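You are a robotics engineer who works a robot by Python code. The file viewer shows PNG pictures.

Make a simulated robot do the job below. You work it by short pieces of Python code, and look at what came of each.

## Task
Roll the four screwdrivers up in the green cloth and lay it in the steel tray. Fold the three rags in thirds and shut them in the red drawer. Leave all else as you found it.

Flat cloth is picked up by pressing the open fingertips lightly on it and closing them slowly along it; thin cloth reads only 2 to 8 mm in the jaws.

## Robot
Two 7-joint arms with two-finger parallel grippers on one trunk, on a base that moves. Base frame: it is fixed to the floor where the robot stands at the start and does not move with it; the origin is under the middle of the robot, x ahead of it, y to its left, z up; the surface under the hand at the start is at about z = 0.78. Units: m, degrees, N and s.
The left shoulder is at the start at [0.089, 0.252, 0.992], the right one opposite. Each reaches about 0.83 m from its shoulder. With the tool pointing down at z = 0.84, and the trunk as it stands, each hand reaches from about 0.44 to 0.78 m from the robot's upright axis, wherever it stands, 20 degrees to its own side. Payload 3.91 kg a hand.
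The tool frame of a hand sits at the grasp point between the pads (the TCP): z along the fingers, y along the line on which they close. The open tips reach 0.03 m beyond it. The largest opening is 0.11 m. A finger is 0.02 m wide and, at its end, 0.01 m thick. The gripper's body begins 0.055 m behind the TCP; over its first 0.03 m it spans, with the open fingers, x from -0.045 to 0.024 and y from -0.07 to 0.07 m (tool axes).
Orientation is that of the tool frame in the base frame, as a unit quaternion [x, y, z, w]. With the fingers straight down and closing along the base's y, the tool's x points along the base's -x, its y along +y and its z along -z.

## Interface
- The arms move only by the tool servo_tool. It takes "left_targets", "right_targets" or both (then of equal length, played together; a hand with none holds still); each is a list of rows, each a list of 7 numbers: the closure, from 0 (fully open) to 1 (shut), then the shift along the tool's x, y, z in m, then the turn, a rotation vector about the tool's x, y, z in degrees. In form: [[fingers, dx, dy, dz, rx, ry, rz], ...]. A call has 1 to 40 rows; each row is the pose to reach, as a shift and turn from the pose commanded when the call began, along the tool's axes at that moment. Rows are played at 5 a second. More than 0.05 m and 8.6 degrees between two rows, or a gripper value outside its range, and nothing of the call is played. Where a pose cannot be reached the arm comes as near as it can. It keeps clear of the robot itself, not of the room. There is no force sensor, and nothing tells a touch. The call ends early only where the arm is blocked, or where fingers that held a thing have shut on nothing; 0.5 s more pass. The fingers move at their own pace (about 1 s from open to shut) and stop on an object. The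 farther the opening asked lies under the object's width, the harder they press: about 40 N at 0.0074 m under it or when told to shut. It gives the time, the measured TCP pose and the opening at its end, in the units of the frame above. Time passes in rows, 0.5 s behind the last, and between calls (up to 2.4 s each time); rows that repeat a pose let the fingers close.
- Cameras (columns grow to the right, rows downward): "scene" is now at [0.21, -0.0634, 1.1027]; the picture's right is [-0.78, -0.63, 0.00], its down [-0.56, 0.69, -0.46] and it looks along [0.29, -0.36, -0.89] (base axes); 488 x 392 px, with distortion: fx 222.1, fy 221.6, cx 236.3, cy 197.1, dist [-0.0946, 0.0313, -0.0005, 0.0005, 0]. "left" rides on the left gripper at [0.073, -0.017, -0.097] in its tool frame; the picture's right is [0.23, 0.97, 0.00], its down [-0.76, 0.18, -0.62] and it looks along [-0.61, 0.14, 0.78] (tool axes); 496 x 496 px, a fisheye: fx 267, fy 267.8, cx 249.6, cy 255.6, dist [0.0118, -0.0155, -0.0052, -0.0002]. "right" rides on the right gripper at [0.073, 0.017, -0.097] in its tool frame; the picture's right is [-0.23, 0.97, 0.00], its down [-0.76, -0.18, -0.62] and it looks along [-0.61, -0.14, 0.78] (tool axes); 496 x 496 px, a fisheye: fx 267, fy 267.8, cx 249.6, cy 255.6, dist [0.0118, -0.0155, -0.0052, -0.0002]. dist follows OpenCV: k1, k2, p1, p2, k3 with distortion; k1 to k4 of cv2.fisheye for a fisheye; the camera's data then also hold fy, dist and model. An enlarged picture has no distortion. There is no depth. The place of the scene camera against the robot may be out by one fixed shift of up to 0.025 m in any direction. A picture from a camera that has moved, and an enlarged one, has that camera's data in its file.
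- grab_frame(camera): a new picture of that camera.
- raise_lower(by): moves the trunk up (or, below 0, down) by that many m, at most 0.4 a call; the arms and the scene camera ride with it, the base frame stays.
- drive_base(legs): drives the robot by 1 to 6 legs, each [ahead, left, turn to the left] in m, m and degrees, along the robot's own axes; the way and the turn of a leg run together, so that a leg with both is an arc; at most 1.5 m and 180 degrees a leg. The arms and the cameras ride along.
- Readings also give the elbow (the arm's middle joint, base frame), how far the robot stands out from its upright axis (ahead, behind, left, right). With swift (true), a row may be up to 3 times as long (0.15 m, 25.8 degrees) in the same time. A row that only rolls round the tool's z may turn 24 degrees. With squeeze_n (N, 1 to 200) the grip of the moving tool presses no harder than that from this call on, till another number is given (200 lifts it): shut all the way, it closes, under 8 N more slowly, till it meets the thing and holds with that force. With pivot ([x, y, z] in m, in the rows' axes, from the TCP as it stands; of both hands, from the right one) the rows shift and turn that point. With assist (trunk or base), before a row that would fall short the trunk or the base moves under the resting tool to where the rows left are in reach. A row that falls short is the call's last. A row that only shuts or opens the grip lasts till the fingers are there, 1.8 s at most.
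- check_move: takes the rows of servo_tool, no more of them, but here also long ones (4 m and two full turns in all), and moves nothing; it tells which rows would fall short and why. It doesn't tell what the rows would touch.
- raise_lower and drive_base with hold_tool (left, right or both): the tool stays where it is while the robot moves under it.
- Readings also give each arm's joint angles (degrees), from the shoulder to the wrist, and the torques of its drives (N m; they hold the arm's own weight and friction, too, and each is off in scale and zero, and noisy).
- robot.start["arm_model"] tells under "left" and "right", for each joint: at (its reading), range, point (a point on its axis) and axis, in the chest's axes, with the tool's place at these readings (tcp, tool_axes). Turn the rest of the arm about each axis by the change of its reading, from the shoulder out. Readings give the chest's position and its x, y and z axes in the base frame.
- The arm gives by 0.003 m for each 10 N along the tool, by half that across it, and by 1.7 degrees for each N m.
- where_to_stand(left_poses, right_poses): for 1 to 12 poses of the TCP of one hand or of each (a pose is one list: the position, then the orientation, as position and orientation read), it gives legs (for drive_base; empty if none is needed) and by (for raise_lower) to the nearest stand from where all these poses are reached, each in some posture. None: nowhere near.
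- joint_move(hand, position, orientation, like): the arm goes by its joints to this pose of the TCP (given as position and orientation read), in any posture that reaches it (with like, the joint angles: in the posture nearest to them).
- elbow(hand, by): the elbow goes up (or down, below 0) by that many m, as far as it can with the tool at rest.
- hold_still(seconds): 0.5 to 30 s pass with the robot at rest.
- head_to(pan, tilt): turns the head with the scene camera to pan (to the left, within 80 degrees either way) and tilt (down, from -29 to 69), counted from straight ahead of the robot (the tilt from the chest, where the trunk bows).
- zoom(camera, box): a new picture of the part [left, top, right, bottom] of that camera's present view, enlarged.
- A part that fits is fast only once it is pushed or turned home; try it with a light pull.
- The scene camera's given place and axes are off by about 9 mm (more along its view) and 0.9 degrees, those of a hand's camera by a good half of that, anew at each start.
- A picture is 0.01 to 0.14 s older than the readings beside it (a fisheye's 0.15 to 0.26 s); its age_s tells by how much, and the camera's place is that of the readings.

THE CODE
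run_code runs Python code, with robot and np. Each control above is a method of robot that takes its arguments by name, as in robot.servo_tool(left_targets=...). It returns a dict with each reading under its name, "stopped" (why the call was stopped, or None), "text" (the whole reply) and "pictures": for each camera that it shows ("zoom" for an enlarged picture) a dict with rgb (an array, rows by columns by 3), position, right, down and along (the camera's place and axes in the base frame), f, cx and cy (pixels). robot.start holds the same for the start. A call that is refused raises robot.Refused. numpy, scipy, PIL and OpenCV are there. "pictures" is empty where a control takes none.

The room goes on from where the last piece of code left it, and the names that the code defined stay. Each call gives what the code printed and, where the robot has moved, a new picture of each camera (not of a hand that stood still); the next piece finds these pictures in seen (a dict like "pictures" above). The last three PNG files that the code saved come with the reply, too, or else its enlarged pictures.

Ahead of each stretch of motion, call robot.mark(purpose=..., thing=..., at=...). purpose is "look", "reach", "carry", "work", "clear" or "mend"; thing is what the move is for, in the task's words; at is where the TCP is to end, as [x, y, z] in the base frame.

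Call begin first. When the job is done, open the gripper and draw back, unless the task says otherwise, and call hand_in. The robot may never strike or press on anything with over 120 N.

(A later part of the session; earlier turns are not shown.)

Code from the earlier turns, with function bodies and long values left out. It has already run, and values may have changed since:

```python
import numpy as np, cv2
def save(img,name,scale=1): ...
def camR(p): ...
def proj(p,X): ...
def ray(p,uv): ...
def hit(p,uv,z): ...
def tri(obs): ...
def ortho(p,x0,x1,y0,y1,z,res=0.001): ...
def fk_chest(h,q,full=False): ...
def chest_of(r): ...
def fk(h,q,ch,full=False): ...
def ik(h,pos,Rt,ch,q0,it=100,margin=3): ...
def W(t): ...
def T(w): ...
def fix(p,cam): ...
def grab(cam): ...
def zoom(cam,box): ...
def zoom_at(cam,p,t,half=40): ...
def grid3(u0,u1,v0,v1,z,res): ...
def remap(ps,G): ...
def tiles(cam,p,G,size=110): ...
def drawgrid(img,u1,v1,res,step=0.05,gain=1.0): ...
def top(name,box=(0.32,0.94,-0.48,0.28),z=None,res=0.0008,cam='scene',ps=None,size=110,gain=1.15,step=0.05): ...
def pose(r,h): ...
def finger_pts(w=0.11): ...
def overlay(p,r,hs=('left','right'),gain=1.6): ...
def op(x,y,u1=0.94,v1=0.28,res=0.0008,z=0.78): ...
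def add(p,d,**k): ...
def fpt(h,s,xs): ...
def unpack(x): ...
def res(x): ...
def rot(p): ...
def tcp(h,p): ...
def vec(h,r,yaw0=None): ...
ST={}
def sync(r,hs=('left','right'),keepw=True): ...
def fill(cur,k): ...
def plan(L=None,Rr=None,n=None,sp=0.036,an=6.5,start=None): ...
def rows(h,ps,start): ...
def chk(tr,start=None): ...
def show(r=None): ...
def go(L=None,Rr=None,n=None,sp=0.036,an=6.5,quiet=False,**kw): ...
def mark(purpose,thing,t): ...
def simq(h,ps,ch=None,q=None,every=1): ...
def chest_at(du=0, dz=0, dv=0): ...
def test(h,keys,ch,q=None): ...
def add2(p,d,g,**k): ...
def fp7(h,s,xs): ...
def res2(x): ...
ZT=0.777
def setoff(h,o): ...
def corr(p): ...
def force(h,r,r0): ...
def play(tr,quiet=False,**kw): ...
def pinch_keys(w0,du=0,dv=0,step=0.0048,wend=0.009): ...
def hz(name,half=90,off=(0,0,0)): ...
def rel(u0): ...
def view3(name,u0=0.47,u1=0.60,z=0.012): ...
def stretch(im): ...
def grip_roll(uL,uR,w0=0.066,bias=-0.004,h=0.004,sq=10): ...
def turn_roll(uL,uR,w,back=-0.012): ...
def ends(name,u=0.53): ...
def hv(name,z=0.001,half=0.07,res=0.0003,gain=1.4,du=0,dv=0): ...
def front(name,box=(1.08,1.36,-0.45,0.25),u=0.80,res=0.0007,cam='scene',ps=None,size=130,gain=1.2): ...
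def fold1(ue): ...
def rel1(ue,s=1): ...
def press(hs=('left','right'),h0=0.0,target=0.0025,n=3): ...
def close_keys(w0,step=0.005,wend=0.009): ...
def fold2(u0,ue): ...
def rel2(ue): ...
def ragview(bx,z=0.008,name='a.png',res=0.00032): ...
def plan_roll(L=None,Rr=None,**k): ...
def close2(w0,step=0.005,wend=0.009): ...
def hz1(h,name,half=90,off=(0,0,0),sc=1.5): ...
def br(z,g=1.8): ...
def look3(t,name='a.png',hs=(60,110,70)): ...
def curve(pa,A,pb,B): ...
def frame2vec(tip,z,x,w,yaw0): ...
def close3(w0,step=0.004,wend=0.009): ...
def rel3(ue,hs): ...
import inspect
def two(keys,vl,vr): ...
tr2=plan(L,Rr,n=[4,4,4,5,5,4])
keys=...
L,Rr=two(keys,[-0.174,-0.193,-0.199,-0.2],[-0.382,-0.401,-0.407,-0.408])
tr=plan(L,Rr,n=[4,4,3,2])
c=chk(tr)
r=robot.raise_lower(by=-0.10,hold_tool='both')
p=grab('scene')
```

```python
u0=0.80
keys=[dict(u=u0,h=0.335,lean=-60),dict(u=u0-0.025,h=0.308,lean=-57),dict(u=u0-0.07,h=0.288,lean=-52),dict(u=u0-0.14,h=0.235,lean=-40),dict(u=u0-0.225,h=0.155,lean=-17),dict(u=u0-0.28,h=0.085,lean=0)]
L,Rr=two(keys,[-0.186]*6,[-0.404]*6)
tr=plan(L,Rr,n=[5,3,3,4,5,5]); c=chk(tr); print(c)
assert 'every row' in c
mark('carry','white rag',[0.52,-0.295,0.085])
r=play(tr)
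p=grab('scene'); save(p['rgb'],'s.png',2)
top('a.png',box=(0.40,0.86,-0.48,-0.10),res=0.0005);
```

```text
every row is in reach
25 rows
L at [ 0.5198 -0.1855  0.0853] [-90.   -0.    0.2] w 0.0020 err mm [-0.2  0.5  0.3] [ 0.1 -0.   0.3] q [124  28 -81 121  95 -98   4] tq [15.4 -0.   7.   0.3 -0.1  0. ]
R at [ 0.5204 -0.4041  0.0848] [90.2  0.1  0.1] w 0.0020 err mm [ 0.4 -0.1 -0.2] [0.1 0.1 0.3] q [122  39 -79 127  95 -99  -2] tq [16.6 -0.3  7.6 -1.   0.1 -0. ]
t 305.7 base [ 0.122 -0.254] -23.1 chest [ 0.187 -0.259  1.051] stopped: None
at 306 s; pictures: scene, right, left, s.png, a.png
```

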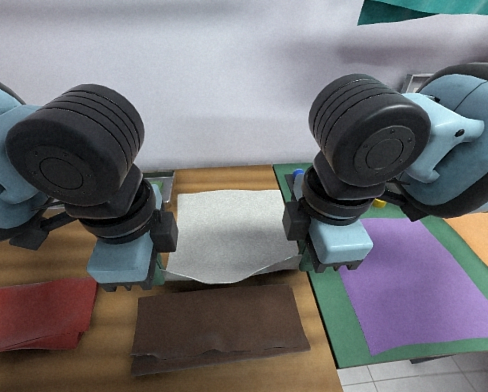

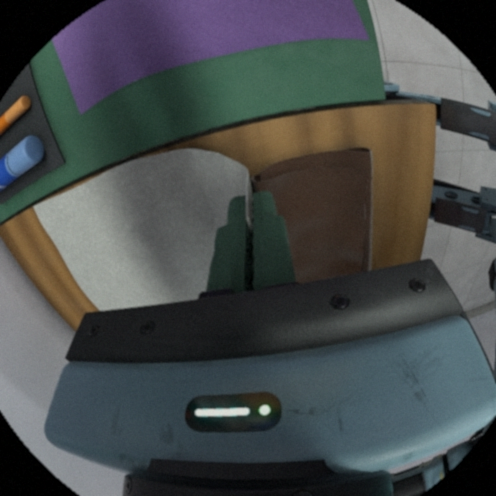

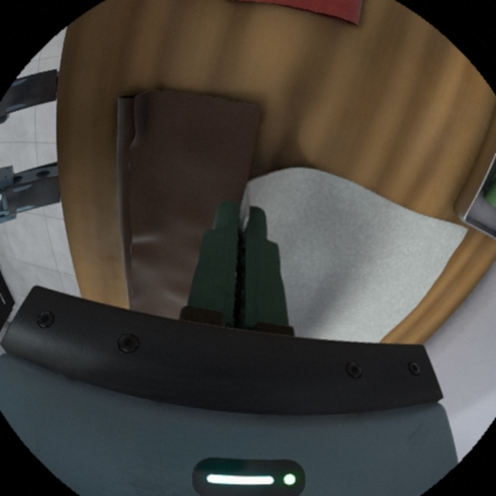

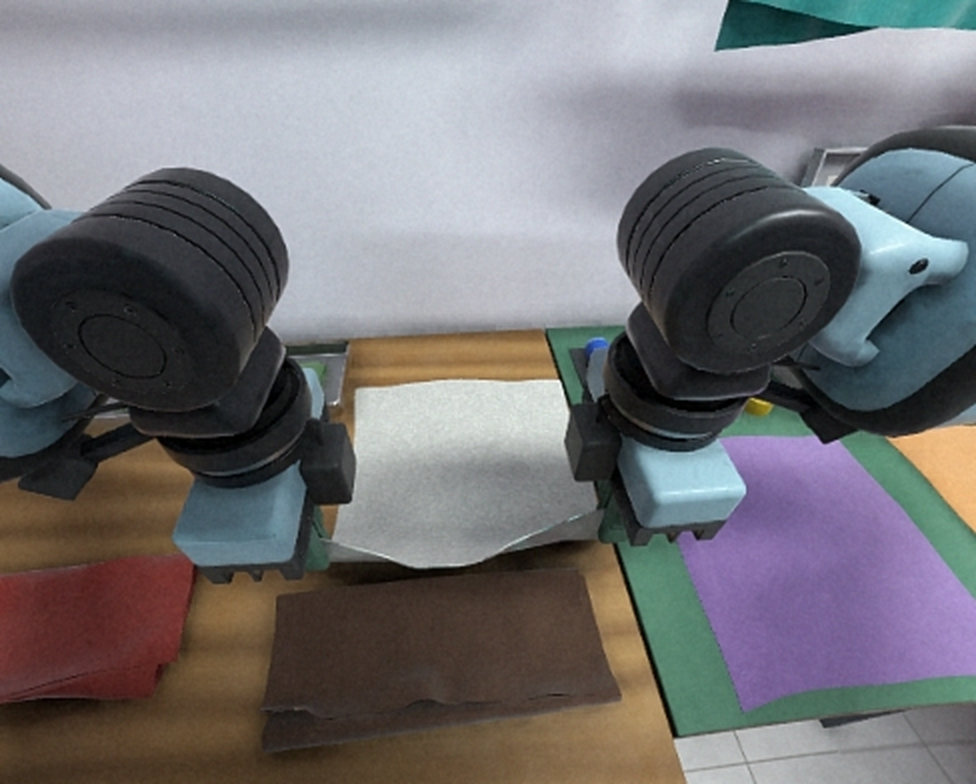

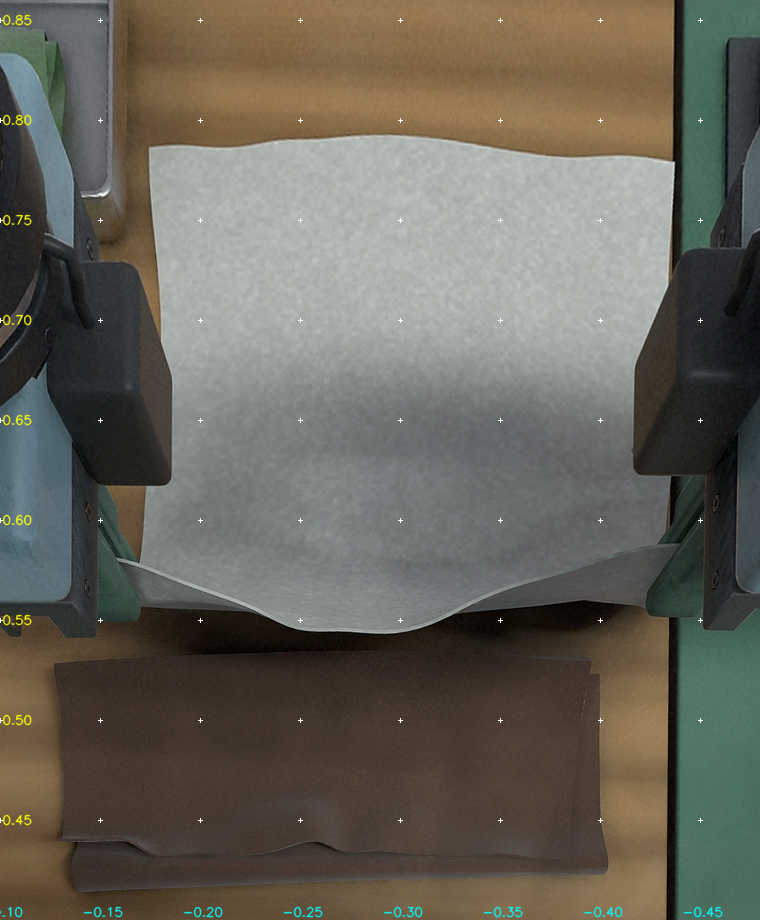

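```python
kl=fold1(0.651)+rel1(0.651); kr=fold1(0.644)+rel1(0.644)
vl=[-0.190,-0.194,-0.196,-0.197,-0.197,-0.197,-0.197]; vr=[-0.410,-0.415,-0.417,-0.418,-0.418,-0.418,-0.418]
L=[dict(k,v=a) for k,a in zip(kl,vl)]; Rr=[dict(k,v=a) for k,a in zip(kr,vr)]
# go on a little up and toward the far edge, where the next pinch will be
L.append(dict(u=0.735,h=0.035,w=0.04,v=-0.198)); Rr.append(dict(u=0.73,h=0.035,w=0.04,v=-0.414))
tr=plan(L,Rr,n=[2,3,3,3,2,3,3,3])
for h in tr:
    ww=tr[h][:,6]; ww[(ww>1e-6)&(ww<0.012)]=0.012
c=chk(tr); print(c)
print(np.round(tr['left'],3))
```

```text
every row is in reach
[[  0.526  -0.188   0.072 -90.116   2.274  -0.109   0.   ]
 [  0.536  -0.19    0.064 -90.116   5.     -0.109   0.   ]
 [  0.552  -0.192   0.061 -90.116   8.381  -0.109   0.   ]
 [  0.572  -0.193   0.059 -90.116  12.249  -0.109   0.   ]
 [  0.591  -0.194   0.056 -90.116  16.     -0.109   0.   ]
 [  0.607  -0.195   0.05  -90.116  19.721  -0.109   0.   ]
 [  0.622  -0.195   0.04  -90.116  23.337  -0.109   0.   ]
 [  0.633  -0.196   0.032 -90.116  26.     -0.109   0.   ]
 [  0.641  -0.196   0.024 -90.116  27.884  -0.109   0.   ]
 [  0.648  -0.197   0.016 -90.116  29.386  -0.109   0.   ]
 [  0.651  -0.197   0.013 -90.116  30.     -0.109   0.   ]
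 [  0.652  -0.197   0.014 -90.116  28.652  -0.109   0.012]
 [  0.652  -0.197   0.014 -90.116  26.     -0.109   0.014]
 [  0.655  -0.197   0.013 -90.116  22.687  -0.109   0.017]
 [  0.661  -0.197   0.012 -90.116  18.446  -0.109   0.019]
 [  0.667  -0.197   0.011 -90.116  14.     -0.109   0.02 ]
 [  0.674  -0.197   0.01  -90.116   8.456  -0.109   0.02 ]
 [  0.682  -0.197   0.009 -90.116   2.672  -0.109   0.02 ]
 [  0.691  -0.197   0.008 -90.116   0.     -0.109   0.02 ]
 [  0.703  -0.197   0.012 -90.116   0.     -0.109   0.023]
 [  0.718  -0.198   0.022 -90.116   0.     -0.109   0.03 ]
 [  0.735  -0.198   0.035 -90.116   0.     -0.109   0.04 ]]
at 306 s; pictures: scene
```

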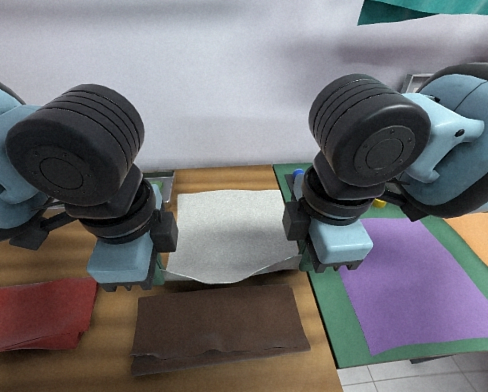

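```python
mark('work','white rag',[0.735,-0.306,0.035])
r=play(tr)
ragview((0.53,0.82,-0.46,-0.15),z=0.004,name='a.png',res=0.0005)
hv('b.png',half=0.07,du=0.02)
```

```text
22 rows
L at [ 0.7347 -0.1987  0.0359] [-90.1   0.3  -0.1] w 0.0399 err mm [-0.3 -0.7  0.9] [0.  0.3 0. ] q [123  12 -90  67  90 -90 -35] tq [21.8 -0.3  6.9  0.7 -0.2 -0.1]
R at [ 0.73   -0.4138  0.0357] [90.2  0.2 -0.1] w 0.0403 err mm [-0.   0.2  0.7] [0.1 0.2 0.1] q [123  26 -91  78  90 -89 -38] tq [23.2  0.3  8.1 -0.2 -0.   0. ]
t 310.8 base [ 0.122 -0.254] -23.1 chest [ 0.187 -0.26   1.052] stopped: None
at 311 s; pictures: scene, right, left, a.png, b.png
```

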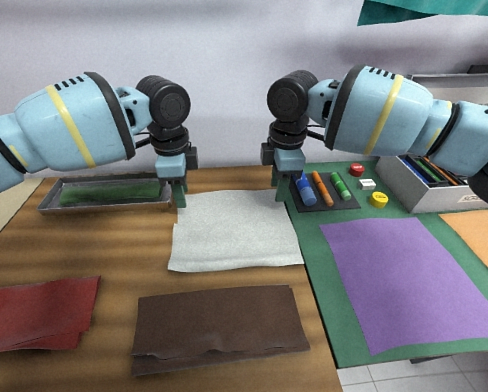

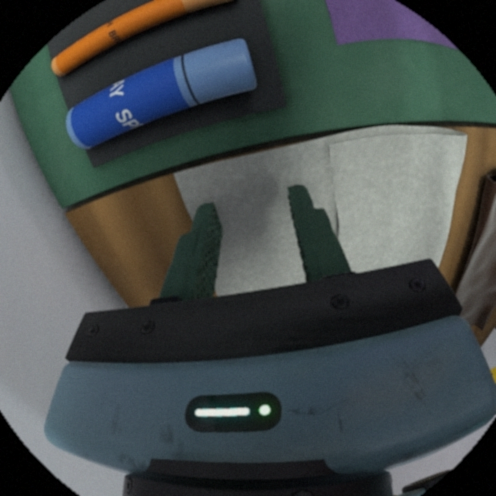

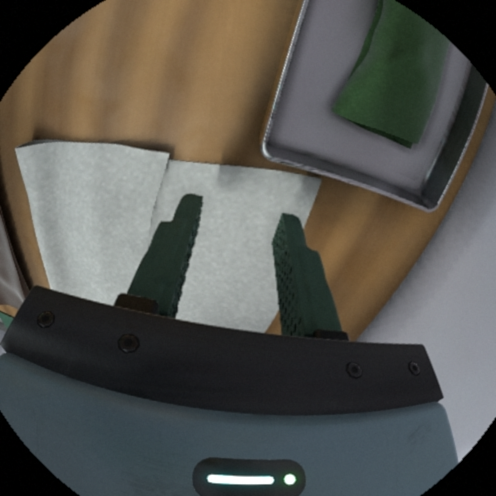

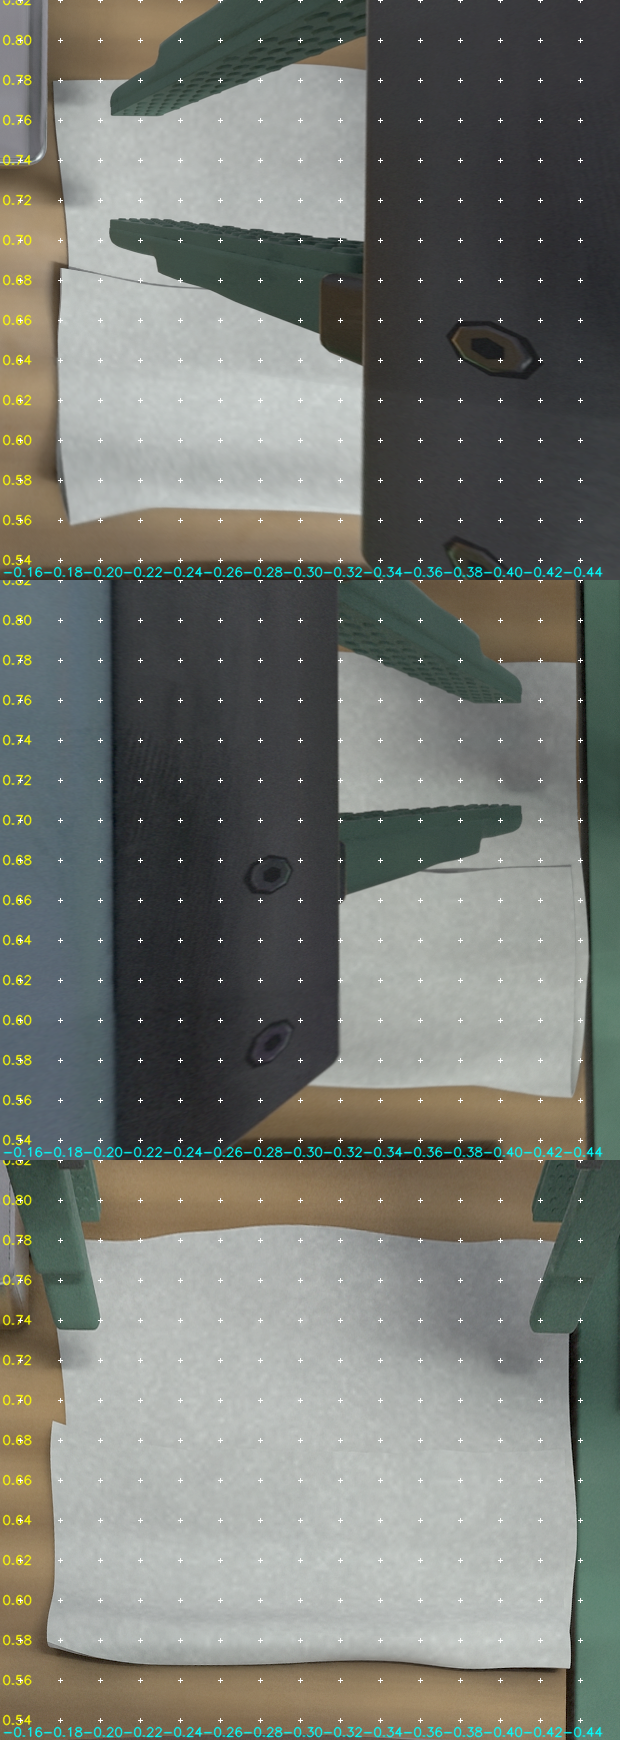

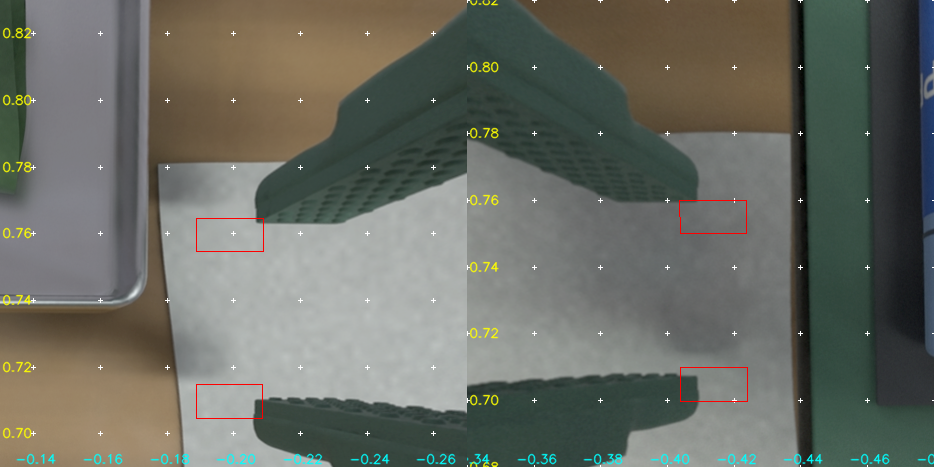

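```python
L=[dict(u=0.750,v=-0.201,h=0.018,w=0.044),dict(u=0.752,h=0.006)]; Rr=[dict(u=0.749,v=-0.414,h=0.018,w=0.044),dict(u=0.751,h=0.006)]
tr=plan(L+[dict(h=-0.003)],Rr+[dict(h=-0.003)],n=[2,2,2]); c=chk(tr); print(c); assert 'every row' in c
mark('reach','white rag',[0.752,-0.307,0.0])
r=go(L,Rr,n=[2,2],quiet=True)
r=press(h0=-0.0005,target=0.003,n=2); show(r)
ck=close_keys(0.044,0.007)
r=go(ck,ck,n=[1]*len(ck),squeeze_n=40)
hz('b.png',half=80)
ragview((0.53,0.82,-0.46,-0.15),z=0.004,name='a.png',res=0.0005)
```

```text
every row is in reach
press {'left': (np.float64(3.3), np.float64(-0.0005)), 'right': (np.float64(0.6), np.float64(-0.0005))}
press {'left': (np.float64(3.3), np.float64(-0.0005)), 'right': (np.float64(2.5), np.float64(-0.0029))}
L at [ 0.752  -0.2013  0.0028] [-90.3  -0.3   0. ] w 0.0439 err mm [ 0.  -0.3  3.3] [-0.1 -0.3  0.1] q [121  10 -92  60  89 -86 -39] tq [18.7  0.1  4.5  0.9 -0.   0. ]
R at [ 0.7506 -0.4141 -0.0004] [90.2  0.  -0.2] w 0.0436 err mm [-0.4 -0.1  2.5] [0.1 0.  0.1] q [121  23 -93  70  89 -85 -42] tq [20.4 -0.2  6.7 -0.3  0.   0. ]
t 313.3 base [ 0.122 -0.254] -23.1 chest [ 0.186 -0.259  1.051] stopped: None
7 rows
L at [ 0.7519 -0.2016  0.0028] [-90.1  -0.2   0.1] w 0.0026 err mm [-0.1 -0.6  3.3] [ 0.  -0.2  0.2] q [121  10 -92  60  89 -86 -39] tq [19.2  1.   4.7  0.7 -0.3  0.1]
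R at [ 0.7506 -0.4136 -0.0002] [90.2 -0.3 -0.4] w 0.0023 err mm [-0.4  0.4  2.7] [ 0.1 -0.3 -0.2] q [121  23 -92  71  89 -85 -42] tq [19.8  0.5  6.4 -0.4 -0.1 -0.3]
t 320.7 base [ 0.122 -0.254] -23.1 chest [ 0.186 -0.259  1.051] stopped: None
at 321 s; pictures: scene, right, left, b.png, a.png
```

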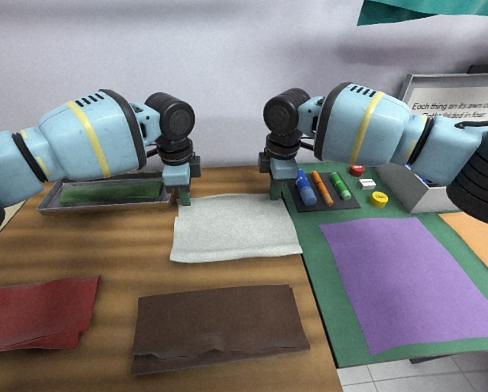

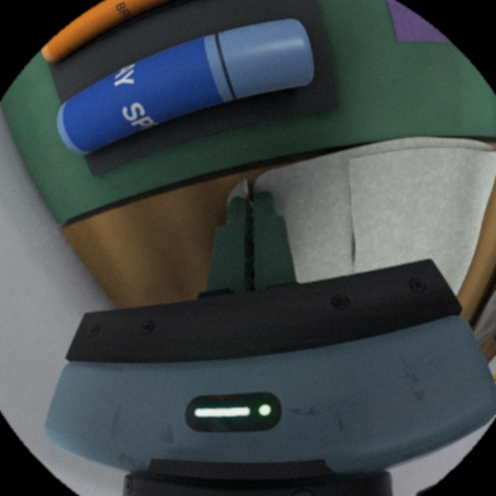

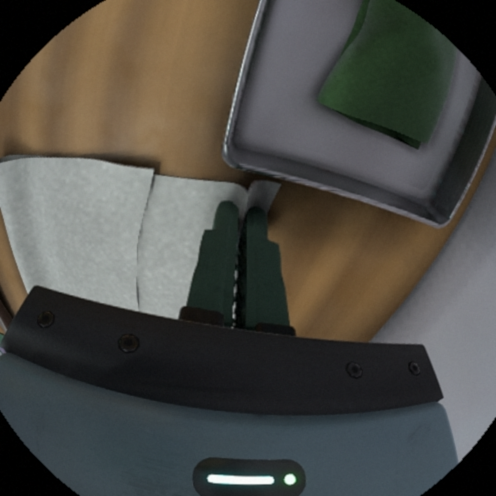

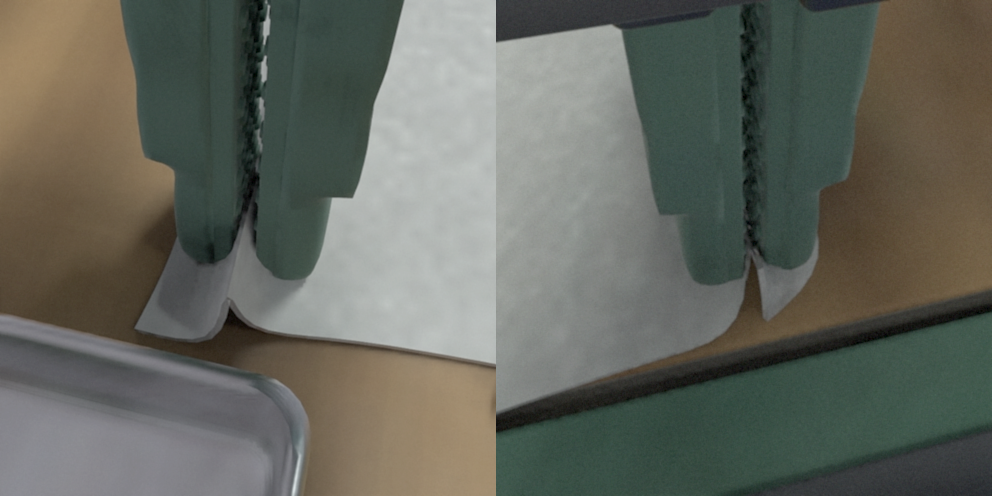

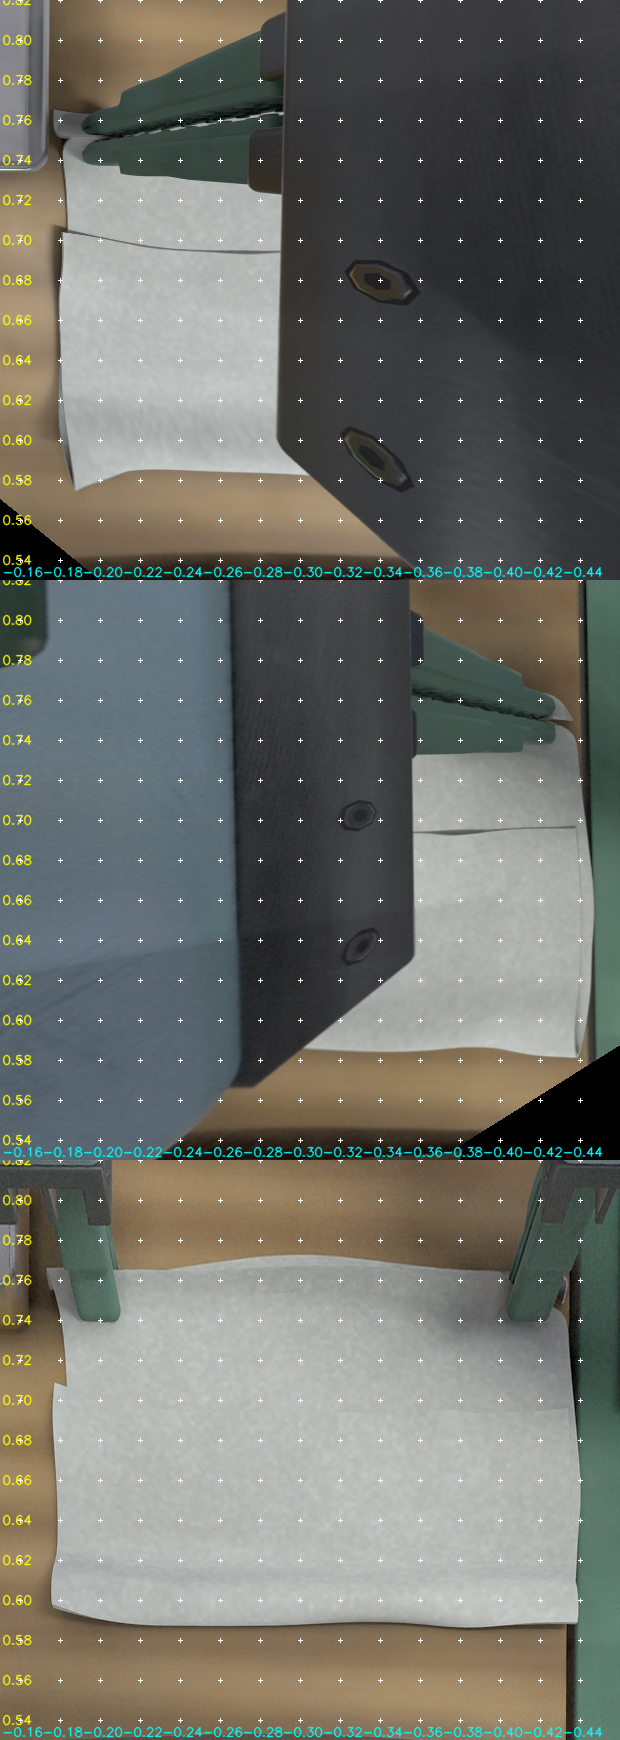

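```python
kl=fold2(0.752,0.657)+rel3(0.657,0.0078); kr=fold2(0.751,0.654)+rel3(0.654,0.0056)
tr=plan(kl,kr,n=[3,3,3,3,3,4,3,7,3])
for h in tr:
    ww=tr[h][:,6]; ww[(ww>1e-6)&(ww<0.012)]=0.012
c=chk(tr); print(c); assert 'every row' in c
mark('work','white rag',[0.606,-0.307,0.035])
r=play(tr)
ragview((0.53,0.78,-0.46,-0.15),z=0.006,name='a.png',res=0.0005)
p=grab('scene'); save(p['rgb'],'s.png',2)
```

```text
every row is in reach
32 rows
L at [ 0.6075 -0.2009  0.0352] [-90.4  -0.1   0.1] w 0.0406 err mm [-0.5  0.1  0.2] [-0.3 -0.1  0.2] q [124  23 -92 102  90 -89 -11] tq [18.9  0.6  8.   0.2 -0.  -0.1]
R at [ 0.6051 -0.414   0.0354] [90.  -0.  -0.3] w 0.0399 err mm [ 0.1 -0.   0.4] [-0.1 -0.  -0. ] q [125  38 -92 111  90 -88 -17] tq [18.8  0.1  8.5 -0.3  0.  -0.1]
t 327.5 base [ 0.122 -0.254] -23.1 chest [ 0.187 -0.259  1.051] stopped: None
at 328 s; pictures: scene, right, left, a.png, s.png
```

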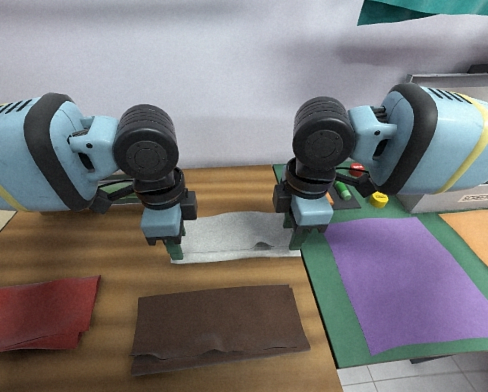

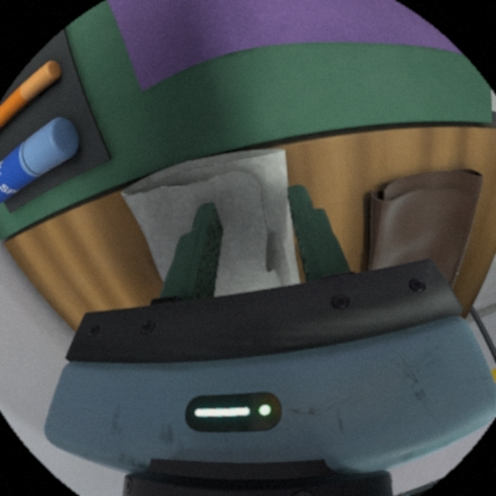

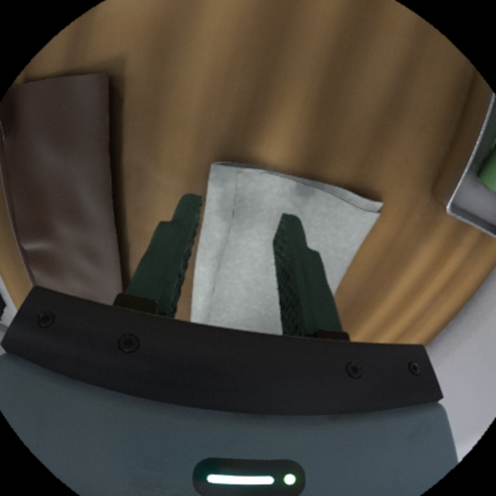

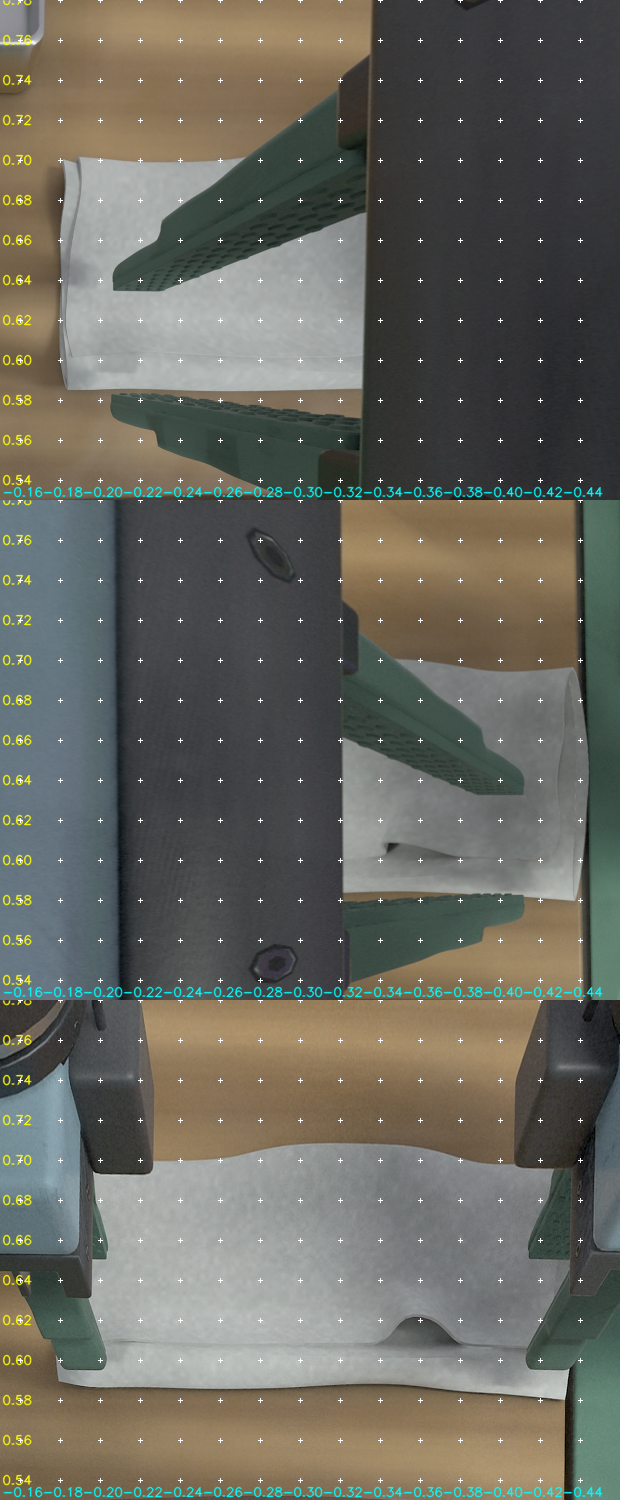

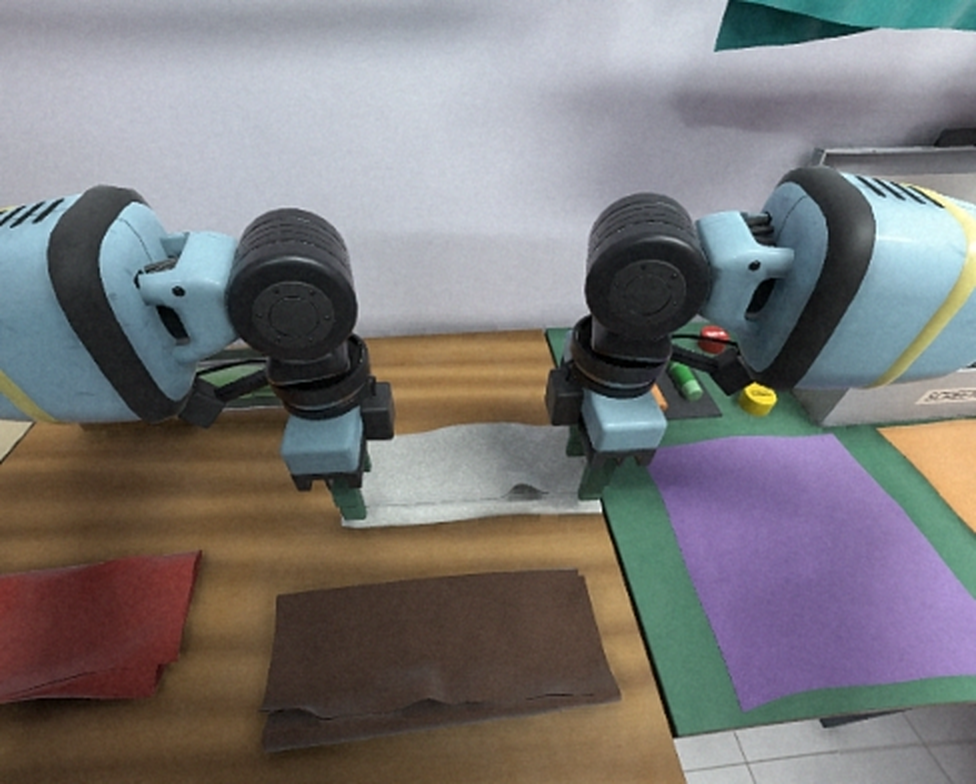

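```python
p=grab('right'); z1=zoom_at('right',p,[0.64,-0.425,ZT+0.005],95)
p=grab('left'); z2=zoom_at('left',p,[0.64,-0.19,ZT+0.005],95)
f=lambda z:(255*(z['rgb'][::-1,::-1]/255.)**(1/1.2)).astype(np.uint8)
save(np.hstack([f(z2),f(z1)]),'b.png',1.3)
p=grab('scene'); z=zoom_at('scene',p,[0.64,-0.36,ZT+0.005],50); save(z['rgb'],'a.png',2)
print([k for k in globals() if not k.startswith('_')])
```

```text
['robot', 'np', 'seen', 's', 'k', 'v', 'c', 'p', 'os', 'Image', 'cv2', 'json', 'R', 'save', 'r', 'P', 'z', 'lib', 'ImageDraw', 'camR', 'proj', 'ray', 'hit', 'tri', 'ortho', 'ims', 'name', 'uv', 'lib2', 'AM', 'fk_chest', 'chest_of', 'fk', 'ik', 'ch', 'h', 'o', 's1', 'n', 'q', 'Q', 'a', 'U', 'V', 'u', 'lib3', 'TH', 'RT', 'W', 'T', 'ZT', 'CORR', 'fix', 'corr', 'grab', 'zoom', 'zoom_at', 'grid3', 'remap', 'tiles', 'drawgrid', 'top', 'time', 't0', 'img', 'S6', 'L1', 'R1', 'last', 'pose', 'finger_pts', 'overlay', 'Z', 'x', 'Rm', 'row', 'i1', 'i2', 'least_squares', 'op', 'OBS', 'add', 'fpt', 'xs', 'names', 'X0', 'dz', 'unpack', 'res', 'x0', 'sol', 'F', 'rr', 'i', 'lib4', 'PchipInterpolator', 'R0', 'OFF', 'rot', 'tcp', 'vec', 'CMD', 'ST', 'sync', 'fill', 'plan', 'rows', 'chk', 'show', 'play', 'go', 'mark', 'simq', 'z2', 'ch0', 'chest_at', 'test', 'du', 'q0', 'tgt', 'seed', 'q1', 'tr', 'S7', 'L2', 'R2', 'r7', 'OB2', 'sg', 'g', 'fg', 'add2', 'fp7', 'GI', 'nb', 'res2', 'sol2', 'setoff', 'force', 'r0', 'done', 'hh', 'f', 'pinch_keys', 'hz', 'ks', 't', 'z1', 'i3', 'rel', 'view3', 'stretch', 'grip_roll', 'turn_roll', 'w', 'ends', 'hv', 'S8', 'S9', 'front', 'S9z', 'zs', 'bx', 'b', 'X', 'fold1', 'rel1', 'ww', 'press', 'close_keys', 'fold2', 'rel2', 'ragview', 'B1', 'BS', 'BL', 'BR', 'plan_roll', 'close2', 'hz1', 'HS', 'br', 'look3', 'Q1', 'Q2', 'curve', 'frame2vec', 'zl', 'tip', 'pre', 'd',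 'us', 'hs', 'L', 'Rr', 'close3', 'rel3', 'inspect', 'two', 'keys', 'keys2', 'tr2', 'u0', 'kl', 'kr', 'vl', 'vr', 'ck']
at 328 s; pictures: b.png, a.png
```

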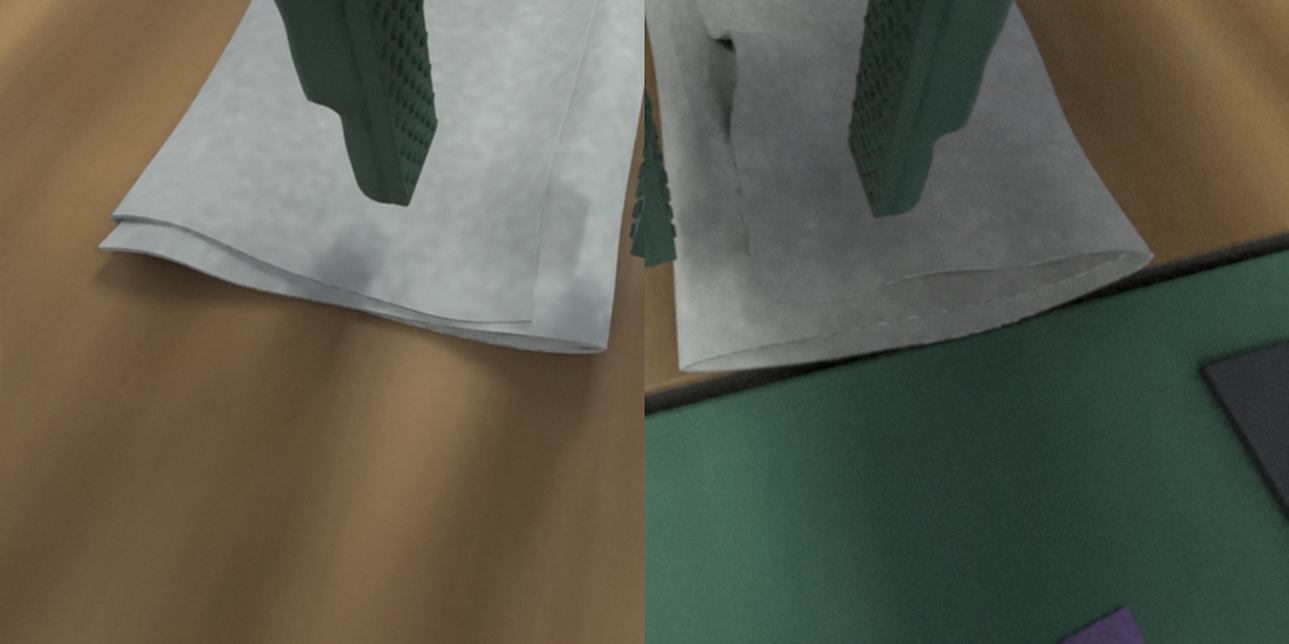

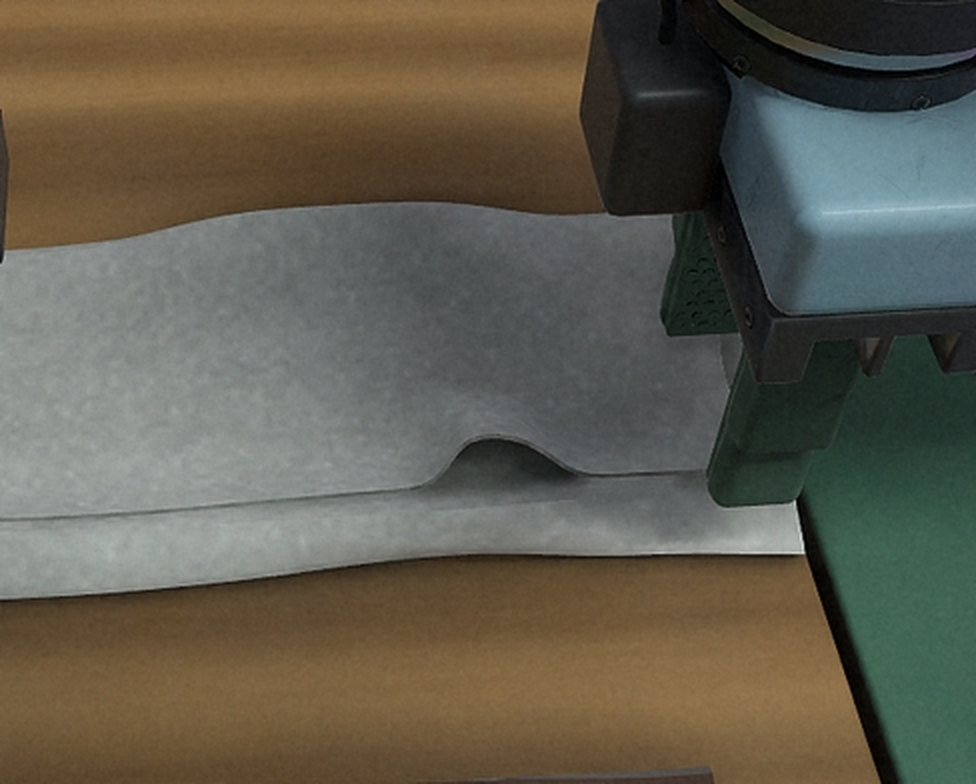

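```python
mark('reach','red drawer',[0.48,-0.2,0.035])
r=robot.drive_base(legs=[[-0.125,0.0,0]]); ST['r']=r; print(r['stopped']); sync(r)
r=robot.head_to(pan=10,tilt=60); ST['r']=r; show(r)
p=grab('scene'); save(p['rgb'],'s.png',2)
print(r['text'])
```

```text
None
L at [ 0.4826 -0.2006  0.035 ] [-90.4   0.1   0.1] w 0.0406 err mm [-0.6 -0.2 -0.2] [0. 0. 0.] q [124  23 -92 102  91 -89 -11] tq [18.   0.6  7.1  1.  -0.1 -0. ]
R at [ 0.4802 -0.4136  0.0353] [90.  -0.  -0.3] w 0.0399 err mm [-0.8 -0.1  0.5] [0. 0. 0.] q [125  38 -93 111  90 -88 -17] tq [18.5 -0.1  8.4 -0.4  0.  -0.1]
t 330.4 base [-0.005 -0.259] -23.3 chest [ 0.062 -0.259  1.051] stopped: None
t: 330.4
left_position: [0.3674, -0.3749, 0.848]
left_orientation: [0.836, 0.549, -0.001, 0.0]
left_width: 0.0406
left_joint angles: [124.4, 23.1, -91.5, 102.1, 90.6, -88.7, -11.2]
left_joint torques: [17.99, 0.6, 7.12, 0.95, -0.09, -0.01, -0.05]
left_elbow: [0.403, -0.0678, 1.045]
right_position: [0.2816, -0.5603, 0.8448]
right_orientation: [-0.552, 0.834, 0.001, 0.002]
right_width: 0.0399
right_joint angles: [124.8, 37.6, -92.6, 110.6, 90.4, -87.7, -17.2]
right_joint torques: [18.5, -0.08, 8.41, -0.44, 0.04, -0.06, -0.04]
right_elbow: [0.0611, -0.7769, 1.0449]
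trunk travel left (down, up): [-0.302, 0.213]
robot x, y, heading: [-0.106, -0.2359, -23.3]
stands out: [0.54, 0.32, 0.41, 0.5]
chest position: [-0.0442, -0.2625, 1.0513]
chest axes: [[0.7663, -0.3283, -0.5523], [0.3938, 0.9192, 0.0], [0.5077, -0.2175, 0.8336]]
head pan, tilt: [10.0, 60.0]
at 330 s; pictures: scene, right, left, s.png
```

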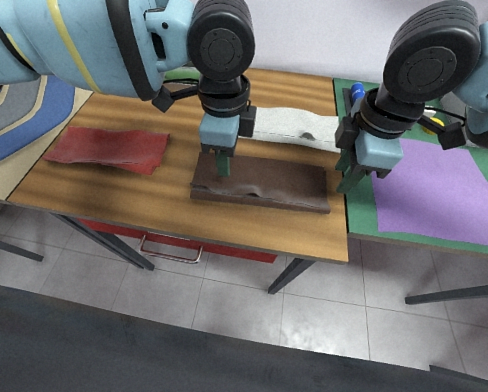

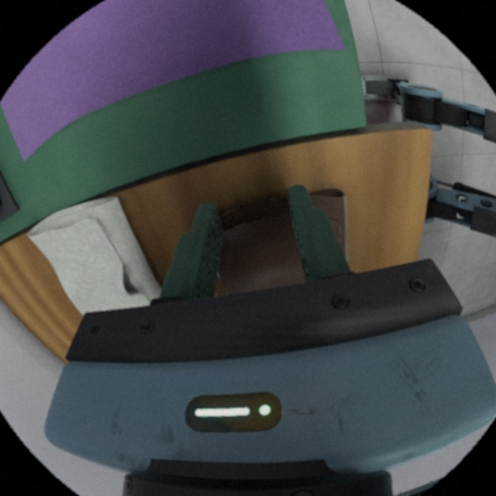

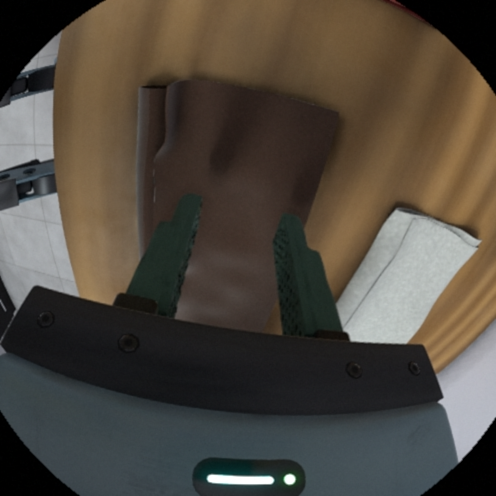

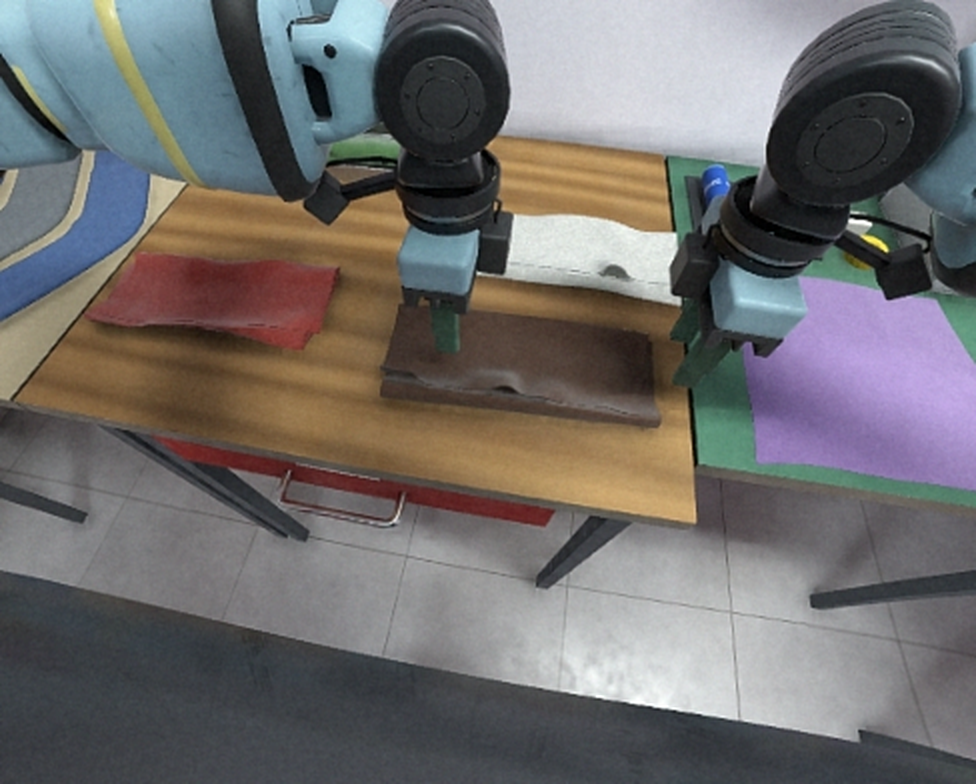

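```python
p=grab('scene'); zH=zoom_at('scene',p,[0.33,-0.104,0.69],55)
im=zH['rgb'].copy()
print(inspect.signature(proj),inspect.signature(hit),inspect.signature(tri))
for t in ([0.32,-0.044,0.69],[0.32,-0.166,0.69],[0.32,-0.104,0.69],[0.345,-0.104,ZT]):
    q=proj(zH,W(np.array(t))); print(t,q); q=np.ravel(q); cv2.circle(im,(int(q[0]),int(q[1])),2,(0,255,0),-1)
save(im,'a.png',2)
print(T(np.array(p['position'])))
for h in ('left','right'):
    p=grab(h); save((255*(p['rgb']/255.)**(1/1.5)).astype(np.uint8),h+'.png',1.5)
```

```text
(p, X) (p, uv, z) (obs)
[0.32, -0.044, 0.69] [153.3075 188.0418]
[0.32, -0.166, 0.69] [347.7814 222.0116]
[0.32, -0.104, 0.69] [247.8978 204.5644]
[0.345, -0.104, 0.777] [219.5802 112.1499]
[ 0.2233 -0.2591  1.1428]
at 330 s; pictures: a.png, left.png, right.png
```

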